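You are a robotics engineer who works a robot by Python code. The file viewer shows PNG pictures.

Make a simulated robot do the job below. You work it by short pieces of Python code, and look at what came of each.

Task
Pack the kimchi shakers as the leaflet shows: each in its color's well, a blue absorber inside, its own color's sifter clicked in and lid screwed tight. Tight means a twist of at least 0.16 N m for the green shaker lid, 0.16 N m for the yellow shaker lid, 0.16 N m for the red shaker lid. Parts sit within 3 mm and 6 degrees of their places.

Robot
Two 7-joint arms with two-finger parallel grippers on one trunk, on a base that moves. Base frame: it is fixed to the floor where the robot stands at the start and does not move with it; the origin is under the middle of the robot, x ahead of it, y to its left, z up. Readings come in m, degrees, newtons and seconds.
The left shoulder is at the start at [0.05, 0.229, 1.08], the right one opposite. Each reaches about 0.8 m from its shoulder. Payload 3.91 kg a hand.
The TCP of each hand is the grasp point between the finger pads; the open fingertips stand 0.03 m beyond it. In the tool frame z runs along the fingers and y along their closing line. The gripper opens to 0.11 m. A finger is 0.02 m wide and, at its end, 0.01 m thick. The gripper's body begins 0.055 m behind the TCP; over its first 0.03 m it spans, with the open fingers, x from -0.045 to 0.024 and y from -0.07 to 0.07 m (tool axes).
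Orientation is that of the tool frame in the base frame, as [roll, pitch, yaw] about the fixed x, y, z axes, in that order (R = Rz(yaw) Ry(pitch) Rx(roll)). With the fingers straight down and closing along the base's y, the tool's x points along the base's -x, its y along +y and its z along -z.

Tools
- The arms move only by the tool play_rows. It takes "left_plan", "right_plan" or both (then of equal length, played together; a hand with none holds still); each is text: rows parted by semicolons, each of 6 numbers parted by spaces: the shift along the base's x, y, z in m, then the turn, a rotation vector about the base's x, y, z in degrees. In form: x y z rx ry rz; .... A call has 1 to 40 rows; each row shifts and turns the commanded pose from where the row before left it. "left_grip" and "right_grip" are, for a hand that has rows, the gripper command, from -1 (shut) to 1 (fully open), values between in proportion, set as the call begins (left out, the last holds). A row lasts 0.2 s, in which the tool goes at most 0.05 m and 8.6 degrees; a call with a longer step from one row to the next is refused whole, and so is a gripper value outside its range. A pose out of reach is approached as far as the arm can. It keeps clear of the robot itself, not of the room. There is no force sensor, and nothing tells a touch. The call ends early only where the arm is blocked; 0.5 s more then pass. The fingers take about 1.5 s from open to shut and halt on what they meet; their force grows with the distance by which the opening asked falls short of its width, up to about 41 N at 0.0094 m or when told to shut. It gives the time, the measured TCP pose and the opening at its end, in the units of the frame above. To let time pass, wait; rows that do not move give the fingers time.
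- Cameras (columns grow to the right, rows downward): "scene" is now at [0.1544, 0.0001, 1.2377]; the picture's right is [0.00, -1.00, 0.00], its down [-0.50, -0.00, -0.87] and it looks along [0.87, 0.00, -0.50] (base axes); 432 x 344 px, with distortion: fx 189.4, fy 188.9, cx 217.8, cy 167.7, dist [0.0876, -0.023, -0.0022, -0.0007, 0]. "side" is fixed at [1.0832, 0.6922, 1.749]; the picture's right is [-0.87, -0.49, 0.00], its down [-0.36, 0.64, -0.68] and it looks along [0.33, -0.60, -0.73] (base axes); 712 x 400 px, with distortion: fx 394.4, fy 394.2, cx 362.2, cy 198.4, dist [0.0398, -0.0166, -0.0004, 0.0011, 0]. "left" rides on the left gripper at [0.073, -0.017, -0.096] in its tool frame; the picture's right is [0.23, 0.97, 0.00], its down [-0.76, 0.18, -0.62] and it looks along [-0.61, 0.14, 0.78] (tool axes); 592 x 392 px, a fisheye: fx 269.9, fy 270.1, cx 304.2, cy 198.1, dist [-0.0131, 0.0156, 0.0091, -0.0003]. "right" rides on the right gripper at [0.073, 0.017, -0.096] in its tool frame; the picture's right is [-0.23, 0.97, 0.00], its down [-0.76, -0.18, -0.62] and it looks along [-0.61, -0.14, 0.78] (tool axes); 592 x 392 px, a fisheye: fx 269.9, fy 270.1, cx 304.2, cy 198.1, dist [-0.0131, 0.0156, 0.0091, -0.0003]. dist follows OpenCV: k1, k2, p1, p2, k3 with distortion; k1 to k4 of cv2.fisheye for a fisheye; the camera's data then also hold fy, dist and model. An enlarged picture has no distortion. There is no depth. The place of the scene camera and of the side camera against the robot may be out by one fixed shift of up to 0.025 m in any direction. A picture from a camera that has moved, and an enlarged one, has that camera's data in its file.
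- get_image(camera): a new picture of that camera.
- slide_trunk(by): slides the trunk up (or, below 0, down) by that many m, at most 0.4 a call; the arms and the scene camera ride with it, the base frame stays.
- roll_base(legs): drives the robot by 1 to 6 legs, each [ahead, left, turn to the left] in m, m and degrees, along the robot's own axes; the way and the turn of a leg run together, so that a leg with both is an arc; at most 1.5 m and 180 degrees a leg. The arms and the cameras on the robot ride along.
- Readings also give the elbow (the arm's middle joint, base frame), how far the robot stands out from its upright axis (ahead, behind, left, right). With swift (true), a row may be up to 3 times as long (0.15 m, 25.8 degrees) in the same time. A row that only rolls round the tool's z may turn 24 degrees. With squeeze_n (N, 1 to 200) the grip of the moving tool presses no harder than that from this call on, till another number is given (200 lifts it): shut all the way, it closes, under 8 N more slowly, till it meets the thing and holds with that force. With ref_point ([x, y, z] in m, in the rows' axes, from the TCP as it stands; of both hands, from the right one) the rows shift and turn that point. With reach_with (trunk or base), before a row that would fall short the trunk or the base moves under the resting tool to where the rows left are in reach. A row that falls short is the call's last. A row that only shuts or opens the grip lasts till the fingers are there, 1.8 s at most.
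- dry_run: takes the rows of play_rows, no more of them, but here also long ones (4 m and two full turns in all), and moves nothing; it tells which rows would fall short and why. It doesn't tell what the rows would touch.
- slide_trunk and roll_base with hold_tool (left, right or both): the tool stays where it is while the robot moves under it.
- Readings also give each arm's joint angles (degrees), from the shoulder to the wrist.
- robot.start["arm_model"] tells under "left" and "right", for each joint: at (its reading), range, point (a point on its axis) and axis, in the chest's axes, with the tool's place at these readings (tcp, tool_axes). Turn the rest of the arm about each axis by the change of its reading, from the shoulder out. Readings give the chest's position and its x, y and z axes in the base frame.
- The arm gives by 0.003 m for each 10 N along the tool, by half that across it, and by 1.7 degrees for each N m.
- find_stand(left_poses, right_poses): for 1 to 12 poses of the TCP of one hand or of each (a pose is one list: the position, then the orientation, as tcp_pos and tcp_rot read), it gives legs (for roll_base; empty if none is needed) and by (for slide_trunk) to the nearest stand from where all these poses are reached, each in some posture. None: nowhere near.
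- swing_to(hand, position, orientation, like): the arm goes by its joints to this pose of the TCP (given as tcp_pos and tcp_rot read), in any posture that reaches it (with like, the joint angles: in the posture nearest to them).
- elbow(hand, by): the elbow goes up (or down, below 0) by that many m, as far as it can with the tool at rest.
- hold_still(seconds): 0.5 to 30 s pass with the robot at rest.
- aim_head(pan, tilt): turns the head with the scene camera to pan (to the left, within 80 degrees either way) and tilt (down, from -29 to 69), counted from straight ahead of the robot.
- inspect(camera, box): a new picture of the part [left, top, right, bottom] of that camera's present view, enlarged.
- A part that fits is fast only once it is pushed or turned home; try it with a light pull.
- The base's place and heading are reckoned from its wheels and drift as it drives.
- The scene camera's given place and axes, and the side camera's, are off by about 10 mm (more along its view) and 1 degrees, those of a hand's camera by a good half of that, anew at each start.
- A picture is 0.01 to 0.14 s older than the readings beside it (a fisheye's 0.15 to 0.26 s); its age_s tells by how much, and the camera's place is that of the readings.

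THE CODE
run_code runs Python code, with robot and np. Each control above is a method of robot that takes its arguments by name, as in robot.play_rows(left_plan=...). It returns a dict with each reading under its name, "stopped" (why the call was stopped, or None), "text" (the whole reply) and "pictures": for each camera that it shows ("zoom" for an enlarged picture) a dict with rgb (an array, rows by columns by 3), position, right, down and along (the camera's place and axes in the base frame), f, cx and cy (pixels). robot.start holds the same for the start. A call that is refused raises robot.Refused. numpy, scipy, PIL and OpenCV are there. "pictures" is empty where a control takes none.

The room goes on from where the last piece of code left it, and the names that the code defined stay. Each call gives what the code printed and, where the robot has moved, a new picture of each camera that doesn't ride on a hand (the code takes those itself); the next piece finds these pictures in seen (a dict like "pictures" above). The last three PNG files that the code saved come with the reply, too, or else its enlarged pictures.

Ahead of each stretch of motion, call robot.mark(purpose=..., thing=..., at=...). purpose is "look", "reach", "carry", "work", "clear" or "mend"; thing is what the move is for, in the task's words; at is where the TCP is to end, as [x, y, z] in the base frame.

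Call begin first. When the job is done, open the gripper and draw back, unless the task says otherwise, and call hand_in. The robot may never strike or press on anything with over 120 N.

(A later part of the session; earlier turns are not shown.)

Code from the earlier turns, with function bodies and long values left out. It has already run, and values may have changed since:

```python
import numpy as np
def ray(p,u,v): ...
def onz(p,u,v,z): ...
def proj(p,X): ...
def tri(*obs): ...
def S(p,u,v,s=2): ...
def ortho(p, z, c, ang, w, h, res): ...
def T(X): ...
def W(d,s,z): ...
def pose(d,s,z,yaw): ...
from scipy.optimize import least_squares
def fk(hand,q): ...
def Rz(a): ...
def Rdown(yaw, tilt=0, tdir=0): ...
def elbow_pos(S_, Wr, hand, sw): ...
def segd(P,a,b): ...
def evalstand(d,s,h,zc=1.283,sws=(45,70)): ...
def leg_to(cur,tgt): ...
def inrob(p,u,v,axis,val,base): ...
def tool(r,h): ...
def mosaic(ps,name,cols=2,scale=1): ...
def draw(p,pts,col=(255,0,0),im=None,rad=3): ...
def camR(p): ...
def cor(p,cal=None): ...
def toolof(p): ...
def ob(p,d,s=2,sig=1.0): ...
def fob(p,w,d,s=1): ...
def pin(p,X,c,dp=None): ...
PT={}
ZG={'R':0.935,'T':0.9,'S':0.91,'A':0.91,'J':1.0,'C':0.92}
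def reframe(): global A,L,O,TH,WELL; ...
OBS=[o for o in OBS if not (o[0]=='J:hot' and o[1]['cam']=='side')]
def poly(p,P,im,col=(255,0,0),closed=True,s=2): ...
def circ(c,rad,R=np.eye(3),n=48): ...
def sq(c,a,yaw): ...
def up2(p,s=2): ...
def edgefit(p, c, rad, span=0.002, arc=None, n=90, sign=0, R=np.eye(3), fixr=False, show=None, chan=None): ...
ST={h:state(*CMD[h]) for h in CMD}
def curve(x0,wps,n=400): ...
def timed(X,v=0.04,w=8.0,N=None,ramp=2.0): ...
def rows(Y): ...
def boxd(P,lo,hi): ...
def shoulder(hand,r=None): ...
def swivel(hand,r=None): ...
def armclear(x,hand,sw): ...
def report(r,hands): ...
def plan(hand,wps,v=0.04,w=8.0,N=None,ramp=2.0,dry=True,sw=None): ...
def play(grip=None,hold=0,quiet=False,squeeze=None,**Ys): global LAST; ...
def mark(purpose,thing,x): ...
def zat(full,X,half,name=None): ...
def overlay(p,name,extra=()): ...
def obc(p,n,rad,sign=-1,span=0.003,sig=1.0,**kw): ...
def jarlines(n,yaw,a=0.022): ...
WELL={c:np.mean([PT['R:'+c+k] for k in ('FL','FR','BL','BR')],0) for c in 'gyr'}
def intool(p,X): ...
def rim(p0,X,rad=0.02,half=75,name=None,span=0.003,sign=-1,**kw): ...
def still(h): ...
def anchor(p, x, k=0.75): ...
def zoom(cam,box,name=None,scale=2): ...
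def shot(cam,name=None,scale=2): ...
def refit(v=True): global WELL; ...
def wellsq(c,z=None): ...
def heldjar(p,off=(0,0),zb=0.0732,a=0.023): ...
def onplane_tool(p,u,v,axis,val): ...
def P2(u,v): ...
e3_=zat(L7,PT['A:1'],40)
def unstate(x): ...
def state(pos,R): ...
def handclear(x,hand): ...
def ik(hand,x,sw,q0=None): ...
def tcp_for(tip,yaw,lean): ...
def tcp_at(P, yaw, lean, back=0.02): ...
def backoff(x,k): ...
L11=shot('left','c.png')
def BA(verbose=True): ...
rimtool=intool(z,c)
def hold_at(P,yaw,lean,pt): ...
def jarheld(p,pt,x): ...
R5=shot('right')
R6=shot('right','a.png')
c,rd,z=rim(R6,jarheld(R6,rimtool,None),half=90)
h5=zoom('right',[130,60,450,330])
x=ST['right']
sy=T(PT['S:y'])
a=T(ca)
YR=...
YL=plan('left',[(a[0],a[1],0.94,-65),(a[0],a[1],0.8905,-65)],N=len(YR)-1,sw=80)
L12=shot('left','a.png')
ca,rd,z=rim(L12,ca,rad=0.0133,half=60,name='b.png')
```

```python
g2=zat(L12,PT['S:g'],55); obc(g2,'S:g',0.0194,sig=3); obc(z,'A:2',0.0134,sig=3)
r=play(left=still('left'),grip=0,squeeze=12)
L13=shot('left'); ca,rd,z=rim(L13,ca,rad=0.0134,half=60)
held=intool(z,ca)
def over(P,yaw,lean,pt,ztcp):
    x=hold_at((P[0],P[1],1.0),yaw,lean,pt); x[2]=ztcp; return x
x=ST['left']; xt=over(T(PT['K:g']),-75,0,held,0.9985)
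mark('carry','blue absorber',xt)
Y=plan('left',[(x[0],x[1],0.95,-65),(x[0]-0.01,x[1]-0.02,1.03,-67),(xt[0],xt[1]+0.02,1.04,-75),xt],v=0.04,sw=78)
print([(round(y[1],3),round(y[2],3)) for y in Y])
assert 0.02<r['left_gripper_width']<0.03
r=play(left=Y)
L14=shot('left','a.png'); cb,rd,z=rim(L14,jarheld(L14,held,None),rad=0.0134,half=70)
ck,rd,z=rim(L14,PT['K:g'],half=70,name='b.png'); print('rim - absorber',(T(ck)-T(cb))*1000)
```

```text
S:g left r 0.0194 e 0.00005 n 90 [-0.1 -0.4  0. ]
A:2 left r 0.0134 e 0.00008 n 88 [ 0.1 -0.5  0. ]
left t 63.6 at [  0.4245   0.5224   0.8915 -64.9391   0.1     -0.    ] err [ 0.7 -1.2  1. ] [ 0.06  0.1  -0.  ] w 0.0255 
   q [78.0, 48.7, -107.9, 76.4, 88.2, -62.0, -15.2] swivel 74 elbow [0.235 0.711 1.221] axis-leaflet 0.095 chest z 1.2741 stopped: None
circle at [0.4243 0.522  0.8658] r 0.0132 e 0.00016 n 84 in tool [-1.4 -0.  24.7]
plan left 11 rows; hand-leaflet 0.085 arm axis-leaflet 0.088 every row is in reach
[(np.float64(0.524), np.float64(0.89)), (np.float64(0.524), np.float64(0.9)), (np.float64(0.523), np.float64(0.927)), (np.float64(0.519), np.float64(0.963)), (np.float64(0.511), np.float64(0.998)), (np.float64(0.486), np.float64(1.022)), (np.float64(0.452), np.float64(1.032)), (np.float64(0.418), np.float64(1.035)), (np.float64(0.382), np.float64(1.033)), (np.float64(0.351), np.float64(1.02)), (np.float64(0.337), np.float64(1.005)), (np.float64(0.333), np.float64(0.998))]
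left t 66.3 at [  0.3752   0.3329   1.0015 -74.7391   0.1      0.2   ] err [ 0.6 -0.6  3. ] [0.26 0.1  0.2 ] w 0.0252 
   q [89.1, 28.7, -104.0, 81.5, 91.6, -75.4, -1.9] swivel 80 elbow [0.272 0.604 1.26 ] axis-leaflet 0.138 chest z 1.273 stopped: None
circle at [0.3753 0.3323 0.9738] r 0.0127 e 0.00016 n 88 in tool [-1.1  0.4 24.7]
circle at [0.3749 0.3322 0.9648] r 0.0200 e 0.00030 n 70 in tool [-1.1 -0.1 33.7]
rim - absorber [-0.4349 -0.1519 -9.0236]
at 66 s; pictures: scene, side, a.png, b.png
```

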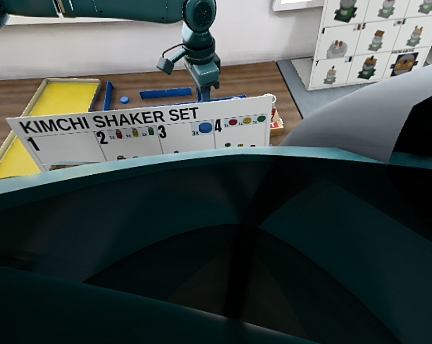

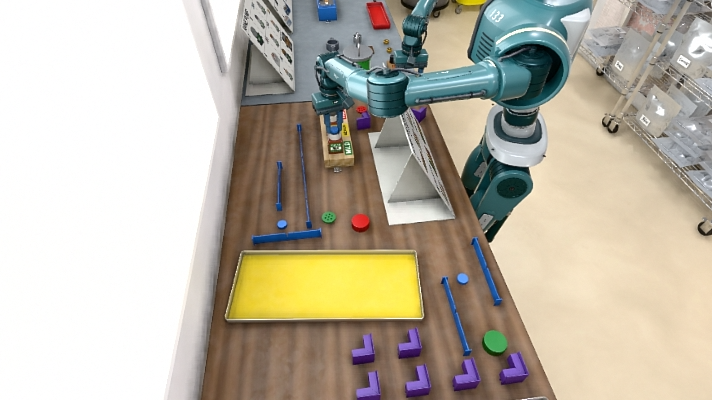

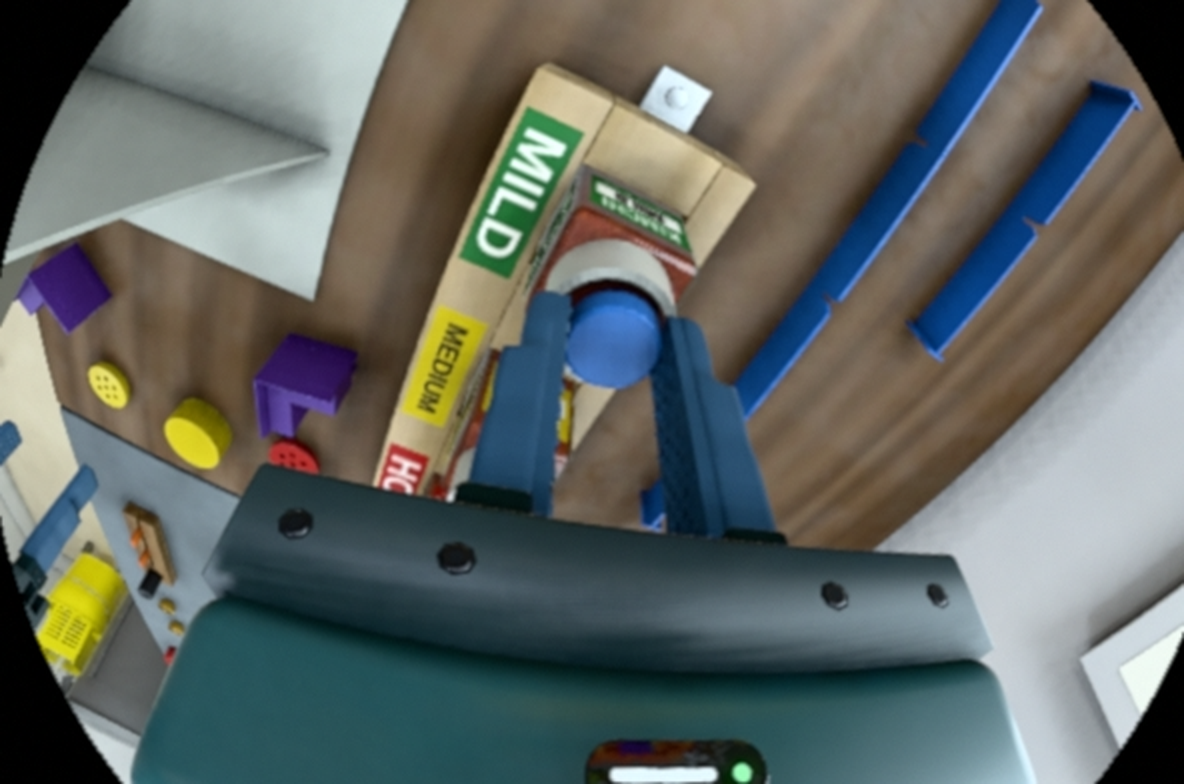

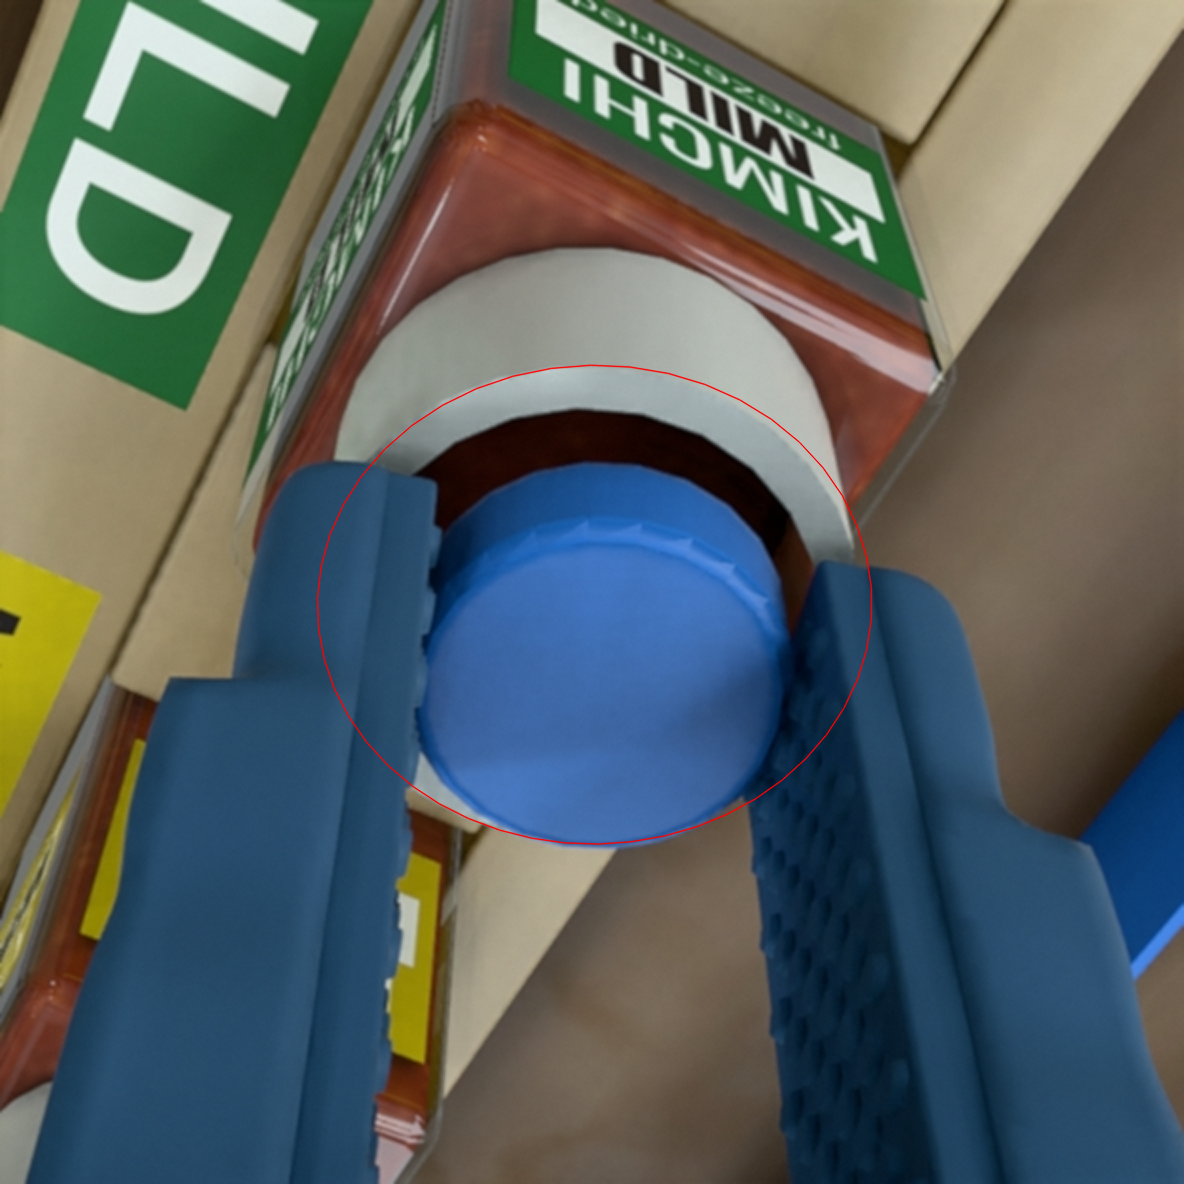

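```python
r=play(left=still('left'),grip=0.044)
L15=shot('left'); ck,rd,z=rim(L15,PT['K:g'],half=70,name='b.png')
a3_=T(PT['A:3'])
for yaw in (-45,-20,0,20):
  for lean in (10,15,20):
    xx=tcp_at((a3_[0],a3_[1],0.862),yaw,lean,back=0.028); p_,R_=unstate(xx)
    xr=tcp_at((0.375,0.142,0.972),-45,lean,back=0.028); p2,R2_=unstate(xr)
    print(yaw,lean,'D %.3f'%np.linalg.norm(p_-0.19*R_[:,2]-shoulder('left')),[round(armclear(xx,'left',s),3) for s in (50,65,80)],'red D %.3f'%np.linalg.norm(p2-0.19*R2_[:,2]-shoulder('left')),[round(armclear(xr,'left',s),3) for s in (50,65,80)])
```

```text
left t 66.8 at [  0.3754   0.3329   1.0019 -74.7391   0.1      0.2   ] err [ 0.7 -0.6  3.4] [0.26 0.1  0.2 ] w 0.0435 
   q [89.2, 28.7, -104.0, 81.5, 91.6, -75.5, -1.9] swivel 80 elbow [0.272 0.604 1.26 ] axis-leaflet 0.138 chest z 1.273 stopped: None
circle at [0.3744 0.3322 0.9648] r 0.0199 e 0.00005 n 89 in tool [-1.  -0.6 33.8]
-45 10 D 0.598 [np.float64(0.094), np.float64(0.082), np.float64(0.069)] red D 0.571 [np.float64(0.137), np.float64(0.132), np.float64(0.12)]
-45 15 D 0.589 [np.float64(0.105), np.float64(0.093), np.float64(0.079)] red D 0.553 [np.float64(0.131), np.float64(0.128), np.float64(0.12)]
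-45 20 D 0.580 [np.float64(0.113), np.float64(0.102), np.float64(0.089)] red D 0.536 [np.float64(0.12), np.float64(0.119), np.float64(0.114)]
-20 10 D 0.589 [np.float64(0.105), np.float64(0.091), np.float64(0.075)] red D 0.571 [np.float64(0.137), np.float64(0.132), np.float64(0.12)]
-20 15 D 0.574 [np.float64(0.116), np.float64(0.102), np.float64(0.087)] red D 0.553 [np.float64(0.131), np.float64(0.128), np.float64(0.12)]
-20 20 D 0.561 [np.float64(0.12), np.float64(0.107), np.float64(0.093)] red D 0.536 [np.float64(0.12), np.float64(0.119), np.float64(0.114)]
0 10 D 0.586 [np.float64(0.108), np.float64(0.092), np.float64(0.075)] red D 0.571 [np.float64(0.137), np.float64(0.132), np.float64(0.12)]
0 15 D 0.570 [np.float64(0.118), np.float64(0.102), np.float64(0.085)] red D 0.553 [np.float64(0.131), np.float64(0.128), np.float64(0.12)]
0 20 D 0.555 [np.float64(0.12), np.float64(0.105), np.float64(0.088)] red D 0.536 [np.float64(0.12), np.float64(0.119), np.float64(0.114)]
20 10 D 0.588 [np.float64(0.106), np.float64(0.09), np.float64(0.072)] red D 0.571 [np.float64(0.137), np.float64(0.132), np.float64(0.12)]
20 15 D 0.573 [np.float64(0.116), np.float64(0.099), np.float64(0.079)] red D 0.553 [np.float64(0.131), np.float64(0.128), np.float64(0.12)]
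20 20 D 0.559 [np.float64(0.119), np.float64(0.101), np.float64(0.081)] red D 0.536 [np.float64(0.12), np.float64(0.119), np.float64(0.114)]
at 67 s; pictures: scene, side, b.png
```

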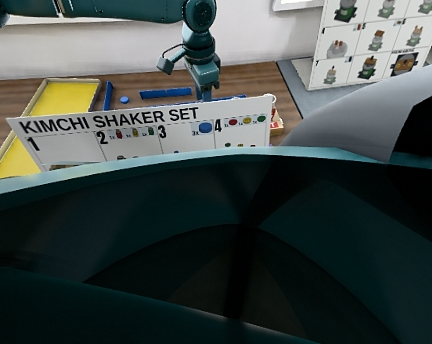

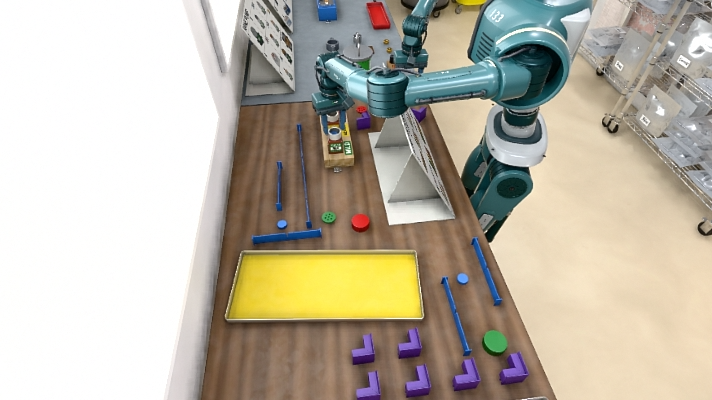

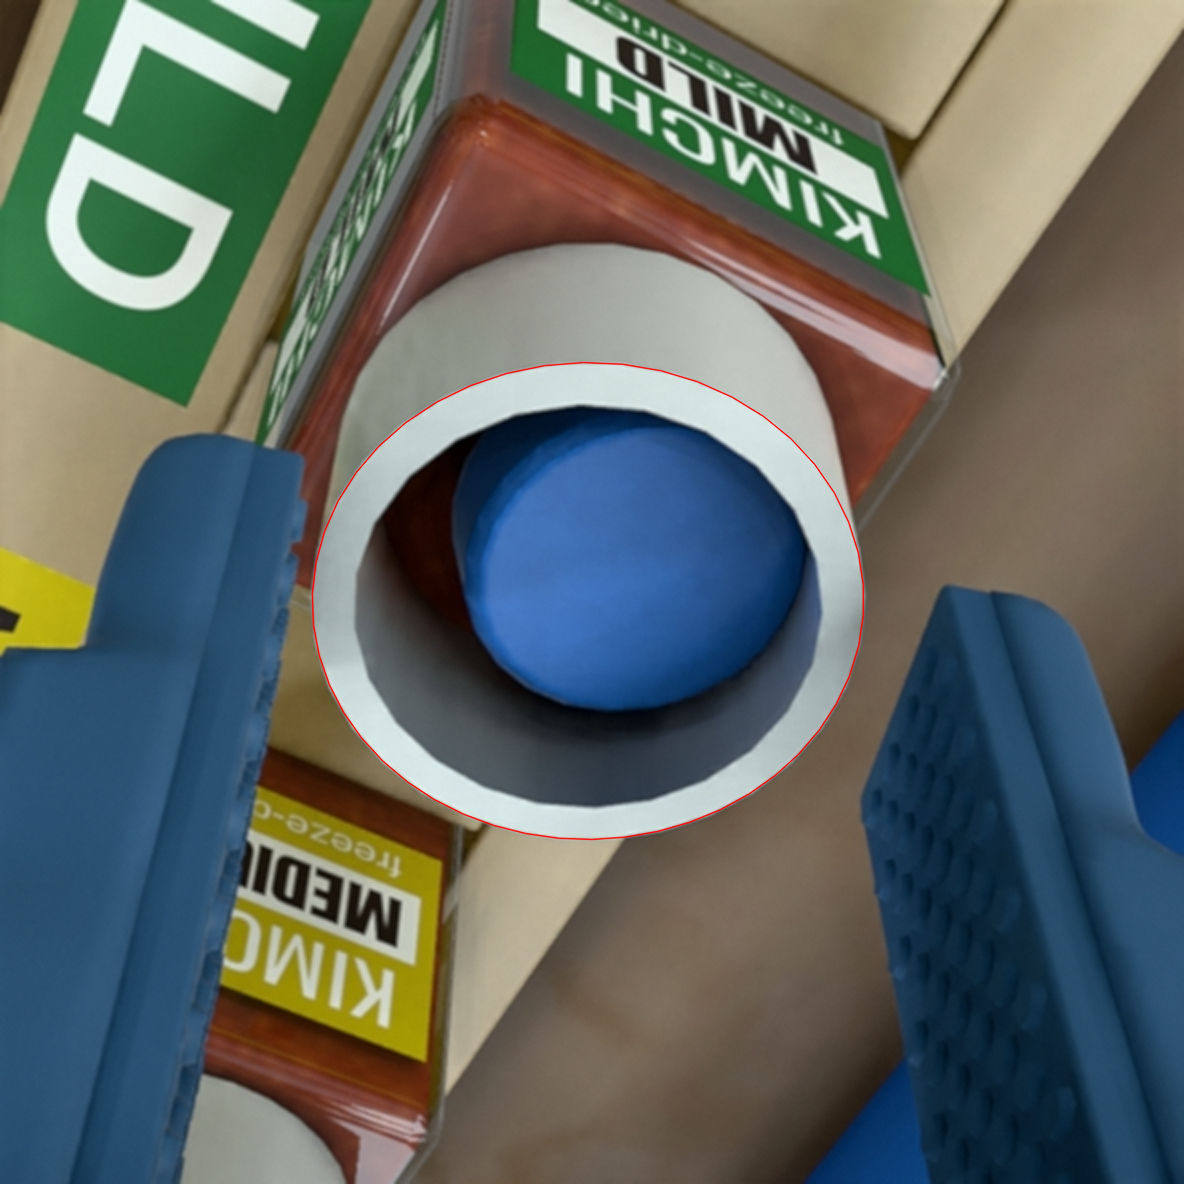

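```python
r=robot.hold_still(seconds=0.5); LAST=r
L15=shot('left'); ck,rd,z=rim(L15,PT['K:g'],half=55,name='b.png')
s2=zoom('side',[315,120,355,150],'c.png')
```

```text
circle at [0.3745 0.332  0.9648] r 0.0199 e 0.00005 n 89 in tool [-1.1 -0.5 33.8]
at 68 s; pictures: scene, side, b.png, c.png
```

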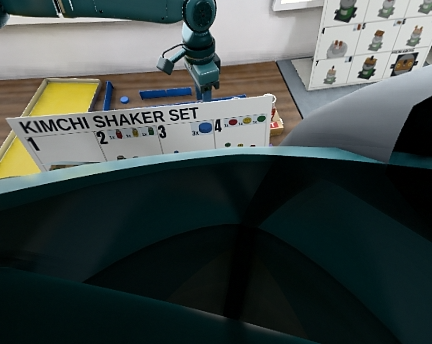

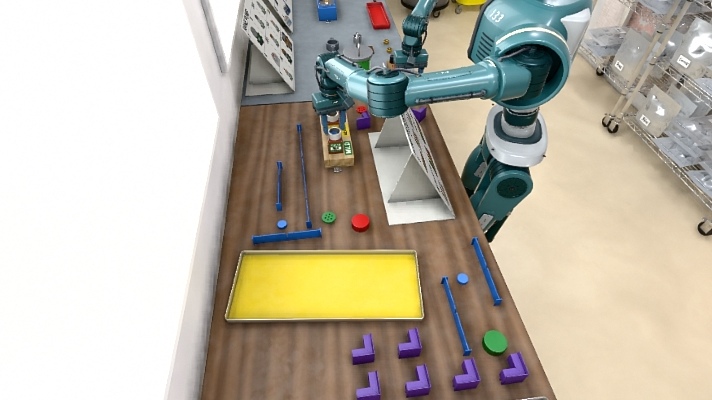

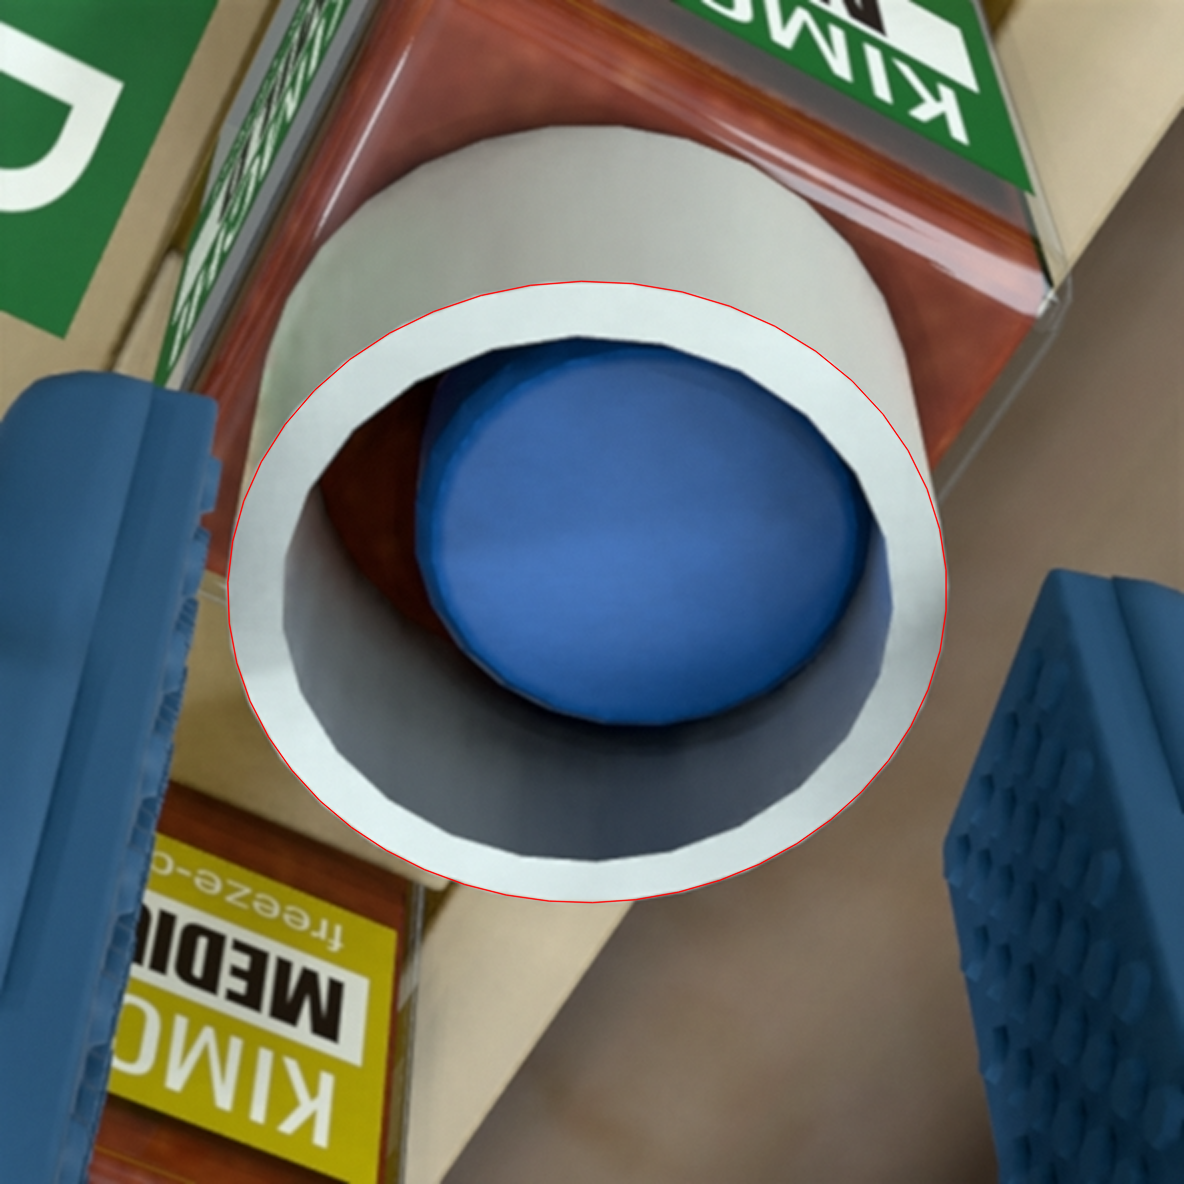

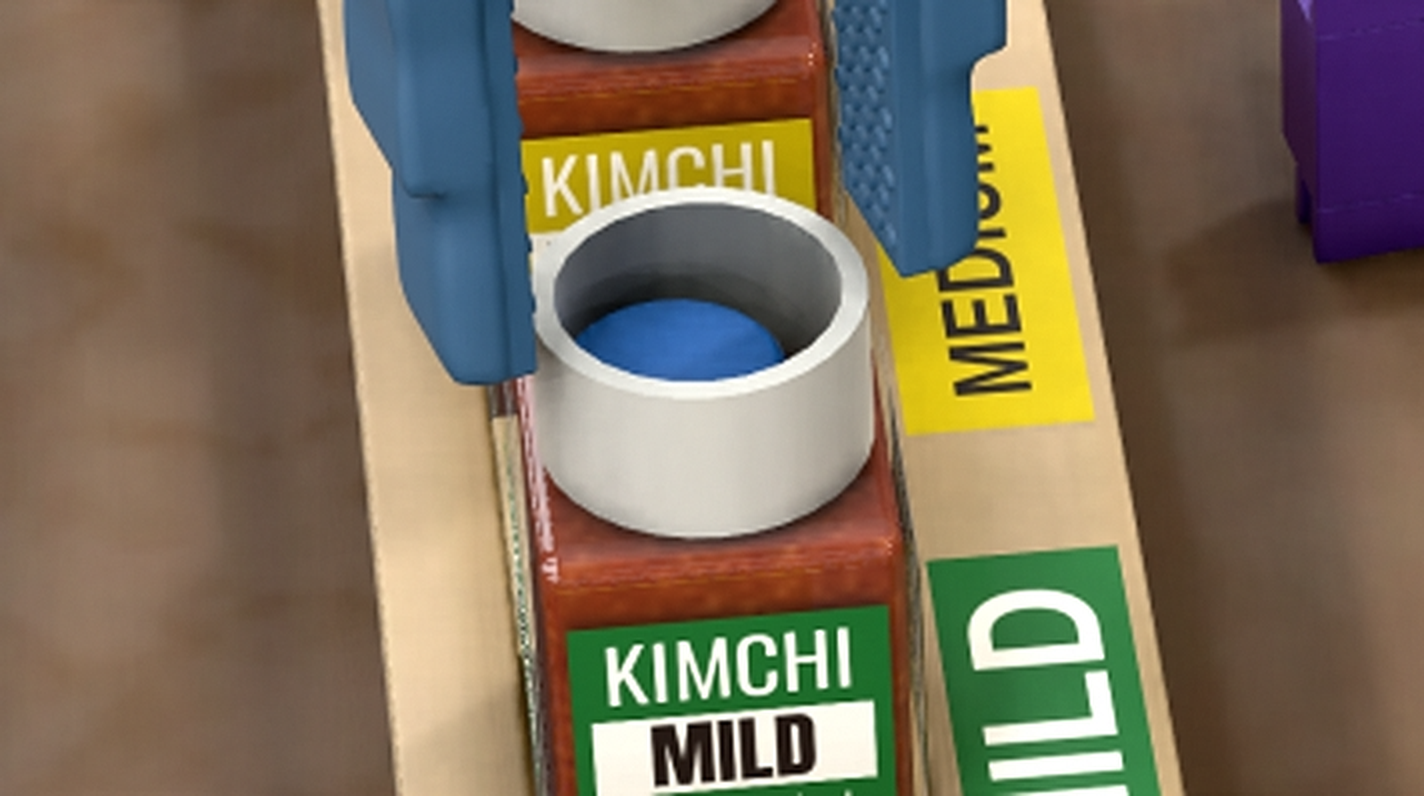

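```python
def fit3d(p,uvs,rad,c0,freeR=False):
    q=cor(p)
    def f(x):
        return [np.linalg.norm(onz(*S(q,u,v),x[2])[:2]-x[:2])-(x[3] if freeR else rad) for u,v in uvs]+([] if freeR else [x[3]-rad])
    s=least_squares(f,list(c0)+[rad],x_scale=0.001); return s.x,np.round(s.fun*1000,2)
# outer silhouette of the absorber's top (far half) and of the free absorber for its radius
x_,e=fit3d(z,[(417,560),(440,625),(490,680),(560,715),(640,727),(720,710),(790,673),(845,615),(872,540)],0.0137,ck-[0,0,0.012]); print((T(x_[:3])-T(ck))*1000,e)
for zz in (0.010,0.012,0.014):
    P=np.array([onz(*S(cor(z),u,v),ck[2]-zz) for u,v in [(440,545),(460,460),(520,395),(620,360),(700,362),(780,400),(835,470),(848,545),(815,630),(740,693),(640,718),(540,700),(465,640)]])
    s=least_squares(lambda x:np.hypot(P[:,0]-x[0],P[:,1]-x[1])-x[2],[ck[0],ck[1],0.012]); print(zz,(T([s.x[0],s.x[1],0])-T(ck))[:2]*1000,s.x[2],np.round(s.fun*1000,1))
# powder line on the wall
print([T(onz(*S(cor(z),u,v),ck[2]-0.02))[:2]-T(ck)[:2] for u,v in ((322,490),(350,560),(400,612))],[np.linalg.norm(onz(*S(cor(z),u,v),ck[2]-0.02)[:2]-ck[:2]) for u,v in ((322,490),(350,560),(400,612))])
print('inner',edgefit(cor(z),ck,0.017,sign=1,span=0.001)[1])
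q=cor(e3_); print('abs top flat/outer',edgefit(q,onz(*S(q,636,460),ZG['A']),0.0125,sign=-1,span=0.0004)[1],edgefit(q,onz(*S(q,636,460),ZG['A']),0.0137,sign=-1,span=0.0005,chan=(0,0,1))[1])
```

```text
[  3.9553  -0.3533 -13.0135] [-0.15  0.03  0.11  0.08  0.09 -0.17 -0.14  0.03  0.11  0.  ]
0.01 [3.5231 0.3835] 0.012047365594243072 [-0.2 -0.1 -0.  -0.1  0.1  0.1  0.1  0.  -0.1 -0.2 -0.1  0.2  0.3]
0.012 [ 4.1146 -0.6006] 0.012217621053273611 [-0.2 -0.1 -0.  -0.1  0.1  0.1  0.1  0.  -0.1 -0.2 -0.1  0.2  0.3]
0.014 [ 4.7062 -1.5847] 0.012387876512324198 [-0.2 -0.1 -0.  -0.1  0.1  0.1  0.1  0.  -0.1 -0.2 -0.1  0.2  0.3]
[array([-0.0129, -0.0103]), array([-0.0093, -0.014 ]), array([-0.0049, -0.0159])] [np.float64(0.016510278180172498), np.float64(0.016773536010815278), np.float64(0.01664605343068415)]
inner 0.016795225202689352
abs top flat/outer 0.013364227966415801 0.013406391500667553
at 68 s; pictures: none, as the robot has not moved
```

```python
x0_=ST['left'].copy(); cx=x0_+[-0.0006,-0.0013,0,0,0,0]
def seg(hand,pts,steps):
    Y=[ST[hand].copy()]
    for p_,n in zip(pts,steps):
        a_=Y[-1].copy(); p_=np.array(list(p_)+[0]*(6-len(p_)),float)
        Y+=[a_+(p_-a_)*(k+1)/n for k in range(n)]
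    return np.array(Y)
mark('mend','blue absorber',cx-[0,0,0.017,0,0,0])
s_=cx+[0.0019,-0.0002,0,0,0,0]
r=play(left=seg('left',[s_],[3]),grip=0,squeeze=10)
e_=s_+[-0.004,0.0004,0,0,0,0]
dz=lambda v:np.array([0,0,v,0,0,0])
r=play(left=seg('left',[s_+dz(-0.012),s_+dz(-0.0172),s_+dz(-0.0172),e_+dz(-0.0172),e_+dz(-0.0172),e_+dz(-0.012),e_+dz(0.002)],[2,2,1,4,1,1,1]))
L16=shot('left'); ck,rd,z=rim(L16,PT['K:g'],half=55,name='b.png')
s2=zoom('side',[315,120,355,150],'c.png')
```

```text
left t 71.0 at [  0.3757   0.331    0.999  -74.8391   0.1      0.3   ] err [-0.2 -1.   0.5] [0.16 0.1  0.3 ] w 0.0 
   q [88.9, 28.3, -103.8, 80.7, 91.6, -75.5, -2.2] swivel 80 elbow [0.27  0.601 1.263] axis-leaflet 0.141 chest z 1.273 stopped: None
left t 73.8 at [  0.373    0.3307   1.0013 -74.7391   0.1      0.2   ] err [ 1.  -1.6  0.8] [0.26 0.1  0.2 ] w 0.0 
   q [87.8, 28.6, -103.6, 81.5, 90.4, -75.0, -1.4] swivel 80 elbow [0.269 0.602 1.27 ] axis-leaflet 0.148 chest z 1.2828 stopped: None
circle at [0.3754 0.3295 0.9648] r 0.0207 e 0.00004 n 58 in tool [-3.5  2.6 35.6]
at 74 s; pictures: scene, side, b.png, c.png
```

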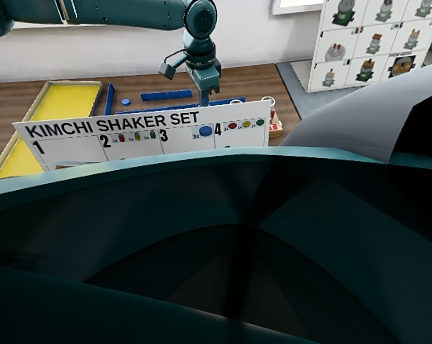

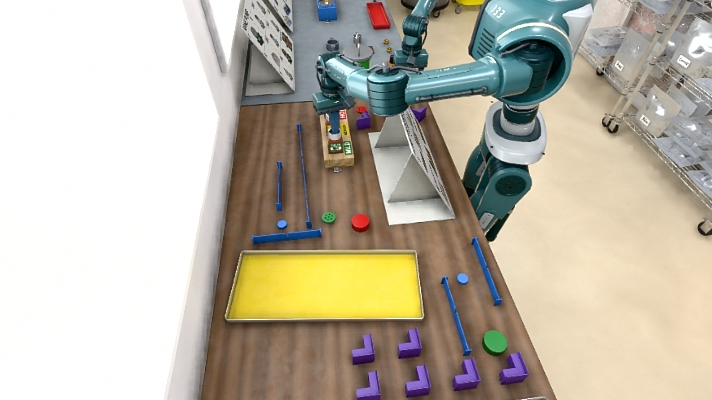

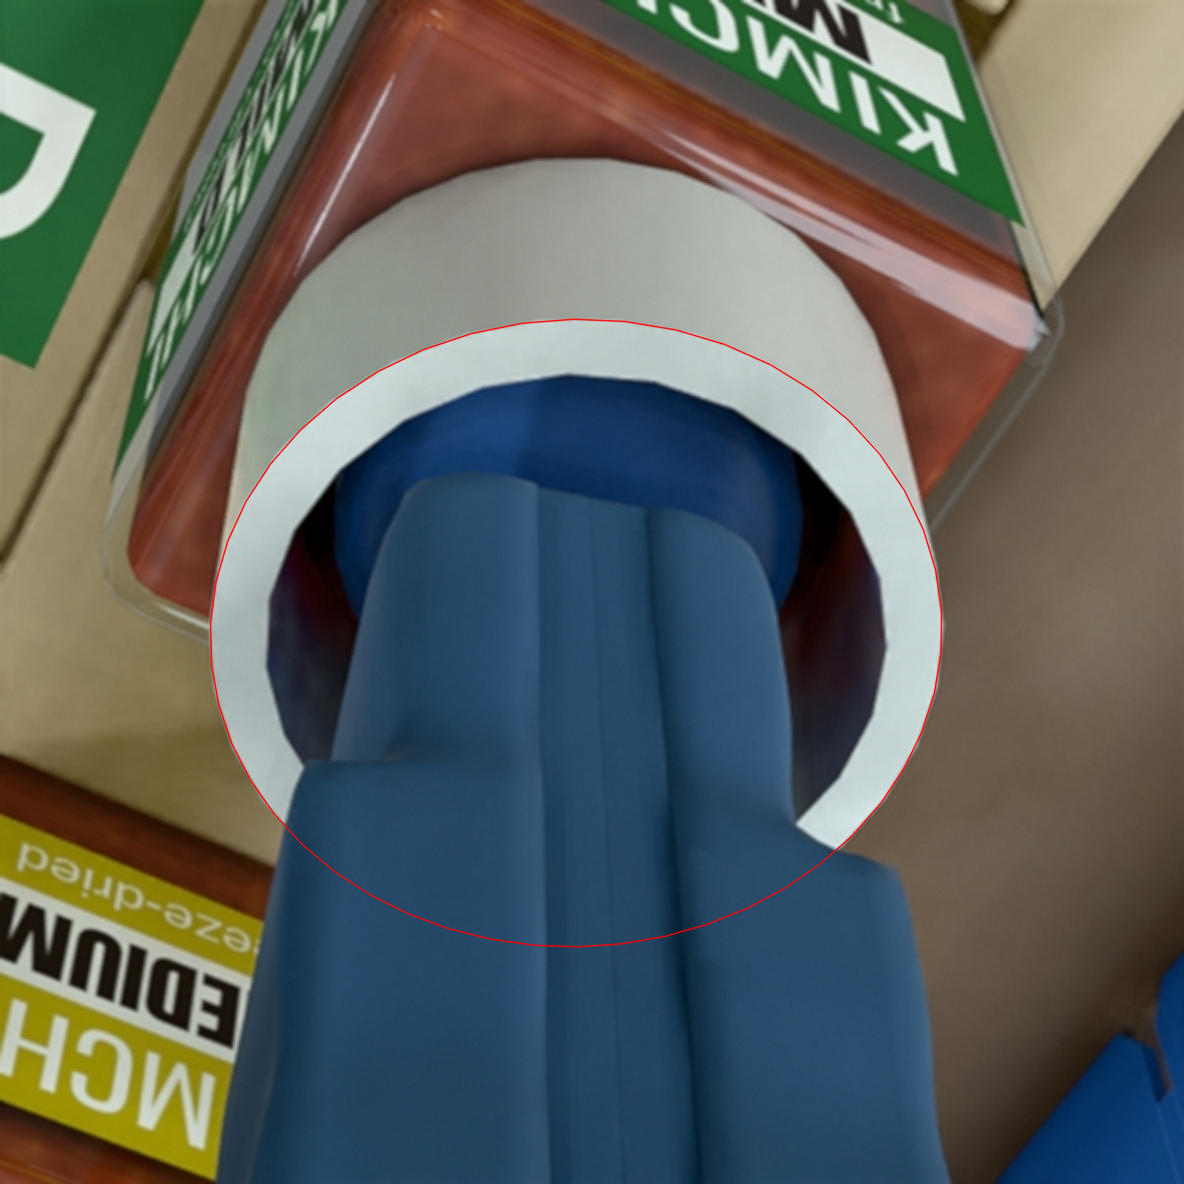

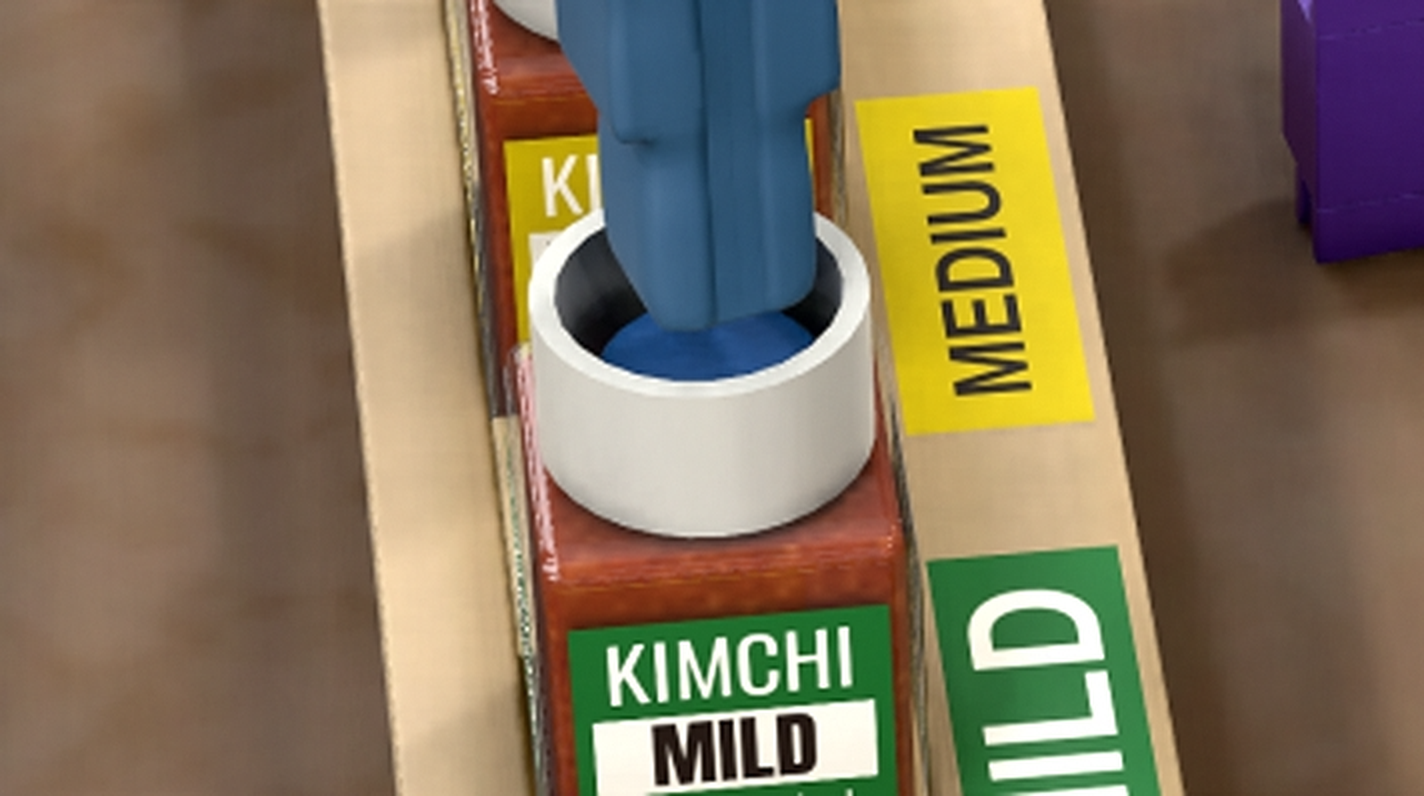

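```python
a3_=T(PT['A:3']); x=ST['left']
xg=hold_at((a3_[0],a3_[1],ZG['T']+0.003),-30,15,np.array([0.003,0,0.03])); xp=backoff(xg,0.0)+dz(0.06)
Y=plan('left',[x+dz(0.035),(0.46,0.47,1.04,-50,8),xp+dz(0.06),xp],v=0.042,sw=80)
print(xg,armclear(xg,'left',80),armclear(xg,'left',90))
mark('reach','blue absorber',xg)
r=play(left=Y,grip=0.041,hold=1)
L17=shot('left','a.png'); ca,rd,z=rim(L17,PT['A:3'],rad=0.0134,half=45,name='b.png')
```

```text
plan left 12 rows; hand-leaflet 0.083 arm axis-leaflet 0.125 every row is in reach
[  0.5454   0.6054   0.8914 -30.      15.       0.    ] 0.0865848560072693 0.07553602757005656
left t 76.6 at [  0.5469   0.6052   0.9518 -30.1391  14.9     -0.1   ] err [ 1.4 -0.2  0.4] [-0.14 -0.1  -0.1 ] w 0.0407 
   q [77.2, 50.3, -97.9, 52.6, 96.7, -56.2, -8.8] swivel 78 elbow [0.235 0.718 1.232] axis-leaflet 0.128 chest z 1.2824 stopped: None
circle at [0.549  0.6028 0.8658] r 0.0134 e 0.00003 n 89 in tool [18.1 -0.5 83.8]
at 77 s; pictures: scene, side, a.png, b.png
```

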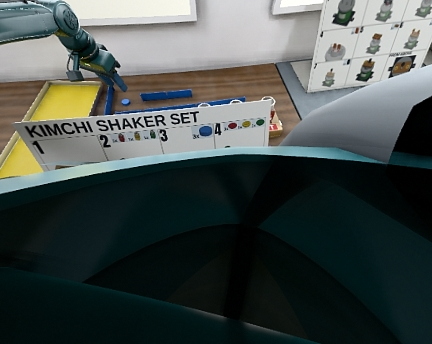

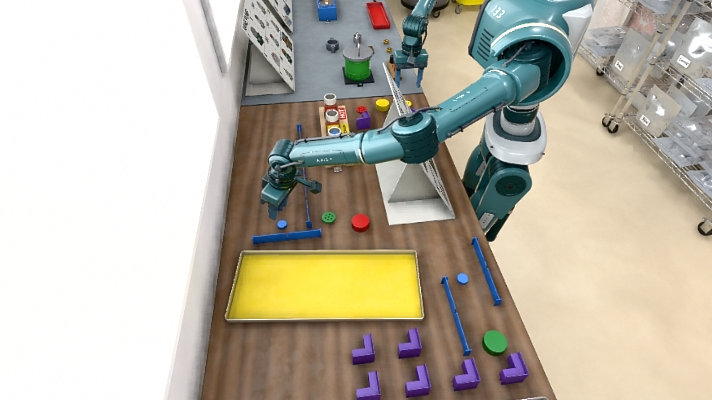

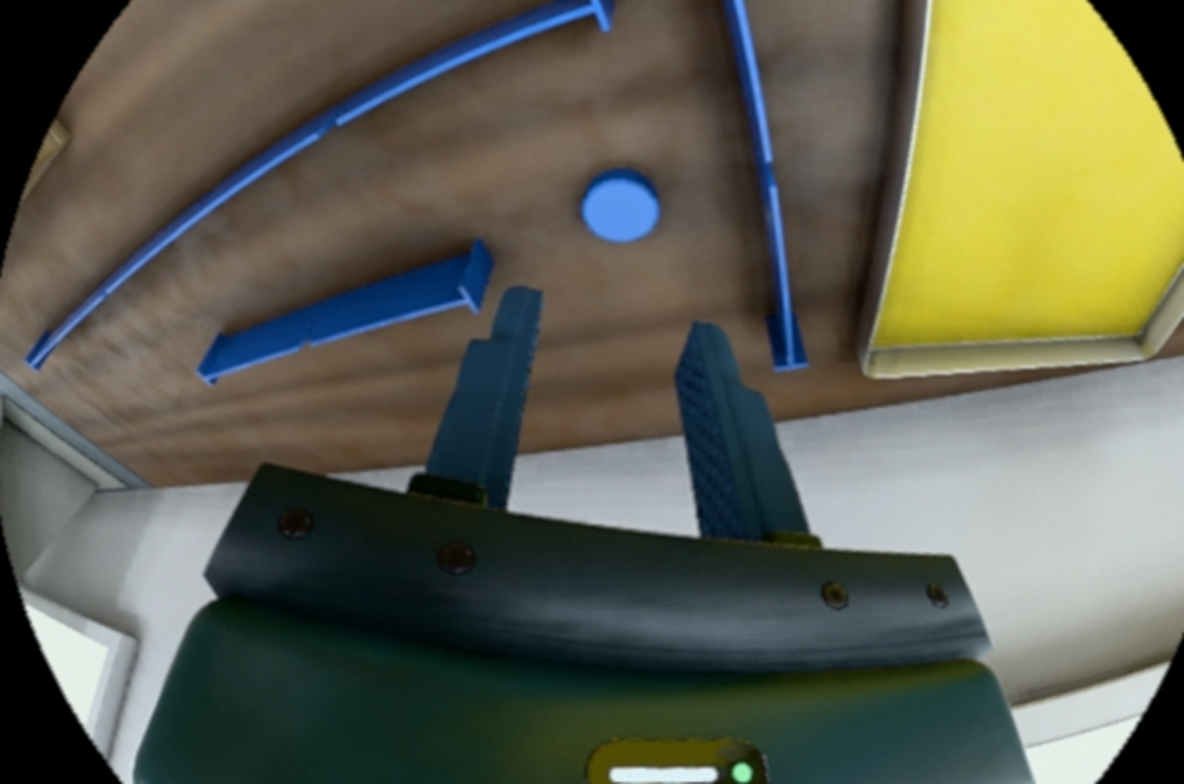

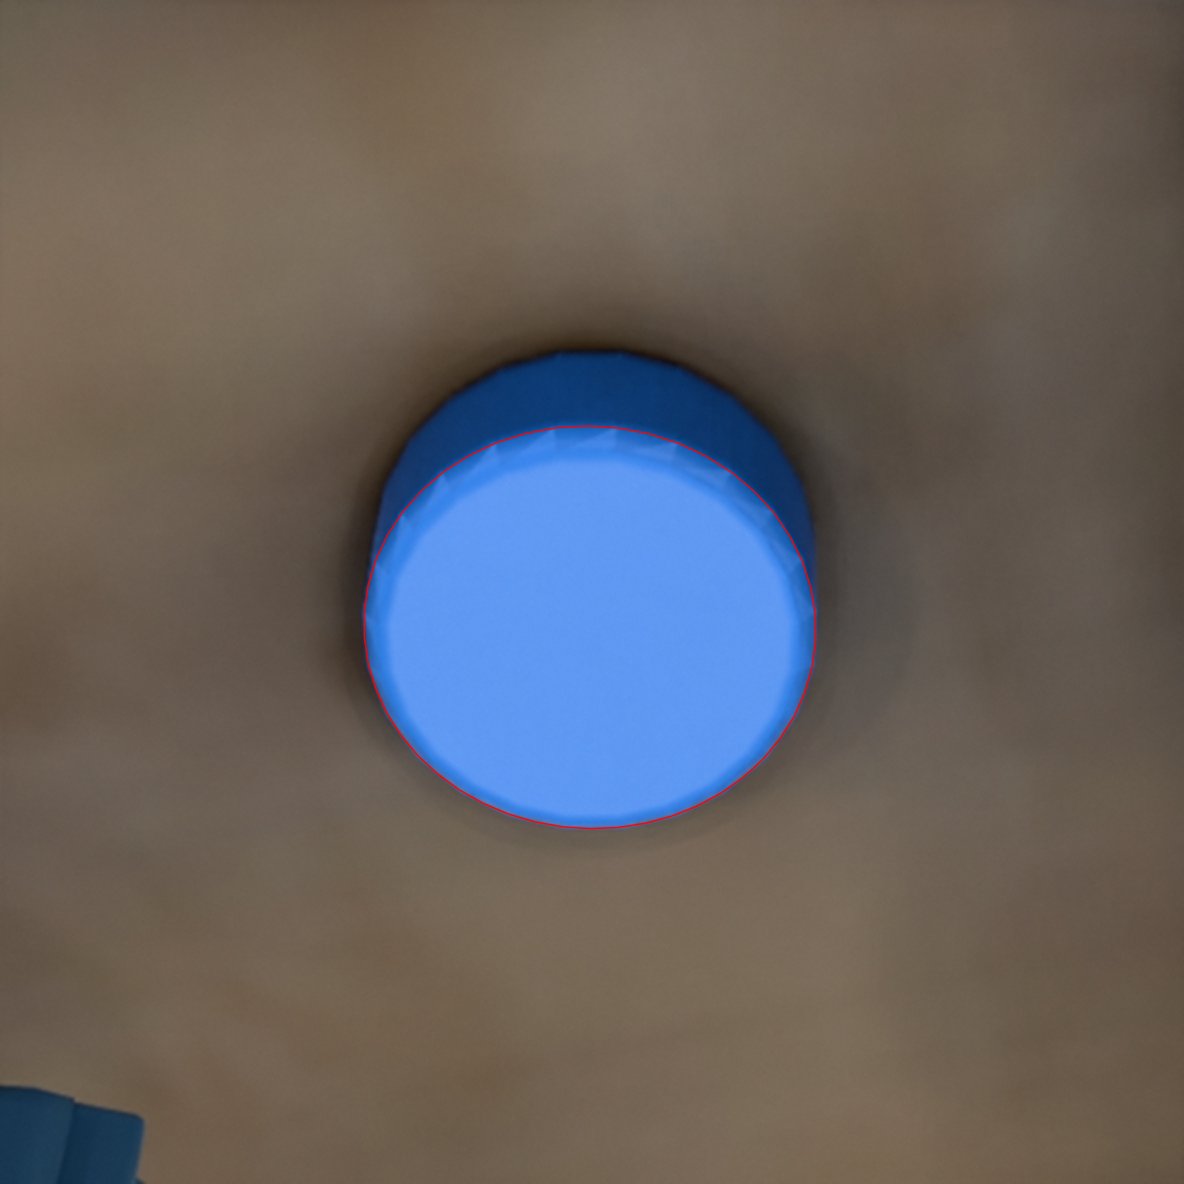

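```python
a=T(ca); xg=hold_at((a[0],a[1],ZG['T']+0.003),-30,15,np.array([0.003,0.0003,0.03]))
Y=plan('left',[xg+dz(0.025),xg],v=0.025,sw=80)
r=play(left=Y,hold=1)
L18=shot('left'); ca,rd,z=rim(L18,ca,rad=0.0134,half=60,name='a.png'); off=intool(z,ca)
assert abs(off[1])<0.002 and abs(off[0]-0.004)<0.003
r=play(left=still('left'),grip=0,squeeze=6)
L18=shot('left'); ca,rd,z=rim(L18,ca,rad=0.0134,half=60,name='b.png'); held=intool(z,ca)
x=ST['left']; kr=T(PT['K:r']); xt=hold_at((kr[0],kr[1],ZG['K']+0.0085),-45,15,held)
Y=plan('left',[x+dz(0.07),x+[-0.01,-0.03,0.15,-2,0,0],(0.43,0.30,1.06,-42,15),xt+[0.005,0.01,0.05,0,0,0],xt],v=0.042,sw=82)
print(xt,[(round(y[0],3),round(y[1],3),round(y[2],3)) for y in Y])
```

```text
plan left 5 rows; hand-leaflet 0.199 arm axis-leaflet 0.087 every row is in reach
left t 77.9 at [  0.5449   0.6021   0.8921 -30.1391  14.9     -0.1   ] err [ 0.3 -2.8  0.7] [-0.14 -0.1  -0.1 ] w 0.0407 
   q [69.3, 44.8, -95.4, 43.0, 98.5, -51.2, -14.0] swivel 76 elbow [0.237 0.695 1.197] axis-leaflet 0.090 chest z 1.2824 stopped: None
circle at [0.5488 0.6028 0.8658] r 0.0129 e 0.00036 n 88 in tool [ 2.5  0.5 26. ]
left t 79.8 at [  0.5449   0.6021   0.8922 -30.1391  14.9     -0.1   ] err [ 0.3 -2.8  0.8] [-0.14 -0.1  -0.1 ] w 0.0257 
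   q [69.4, 44.8, -95.4, 43.1, 98.5, -51.2, -13.9] swivel 76 elbow [0.237 0.695 1.197] axis-leaflet 0.090 chest z 1.2824 stopped: None
circle at [0.5518 0.6013 0.8658] r 0.0122 e 0.00006 n 79 in tool [-0.8  0.7 26.9]
plan left 18 rows; hand-leaflet 0.029 arm axis-leaflet 0.085 every row is in reach
[  0.3688   0.1473   0.9991 -45.      15.       0.    ] [(np.float64(0.545), np.float64(0.605), np.float64(0.891)), (np.float64(0.545), np.float64(0.605), np.float64(0.901)), (np.float64(0.544), np.float64(0.604), np.float64(0.931)), (np.float64(0.542), np.float64(0.599), np.float64(0.97)), (np.float64(0.538), np.float64(0.587), np.float64(1.008)), (np.float64(0.527), np.float64(0.556), np.float64(1.029)), (np.float64(0.514), np.float64(0.52), np.float64(1.04)), (np.float64(0.5), np.float64(0.484), np.float64(1.046)), (np.float64(0.486), np.float64(0.447), np.float64(1.05)), (np.float64(0.472), np.float64(0.41), np.float64(1.052)), (np.float64(0.458), np.float64(0.373), np.float64(1.054)), (np.float64(0.444), np.float64(0.336), np.float64(1.056)), (np.float64(0.429), np.float64(0.299), np.float64(1.057)), (np.float64(0.415), np.float64(0.262), np.float64(1.056)), (np.float64(0.4), np.float64(0.225), np.float64(1.054)), (np.float64(0.386), np.float64(0.189), np.float64(1.046)), (np.float64(0.374), np.float64(0.16), np.float64(1.026)), (np.float64(0.37), np.float64(0.149), np.float64(1.006)), (np.float64(0.369), np.float64(0.147), np.float64(0.999))]
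at 80 s; pictures: scene, side, a.png, b.png
```

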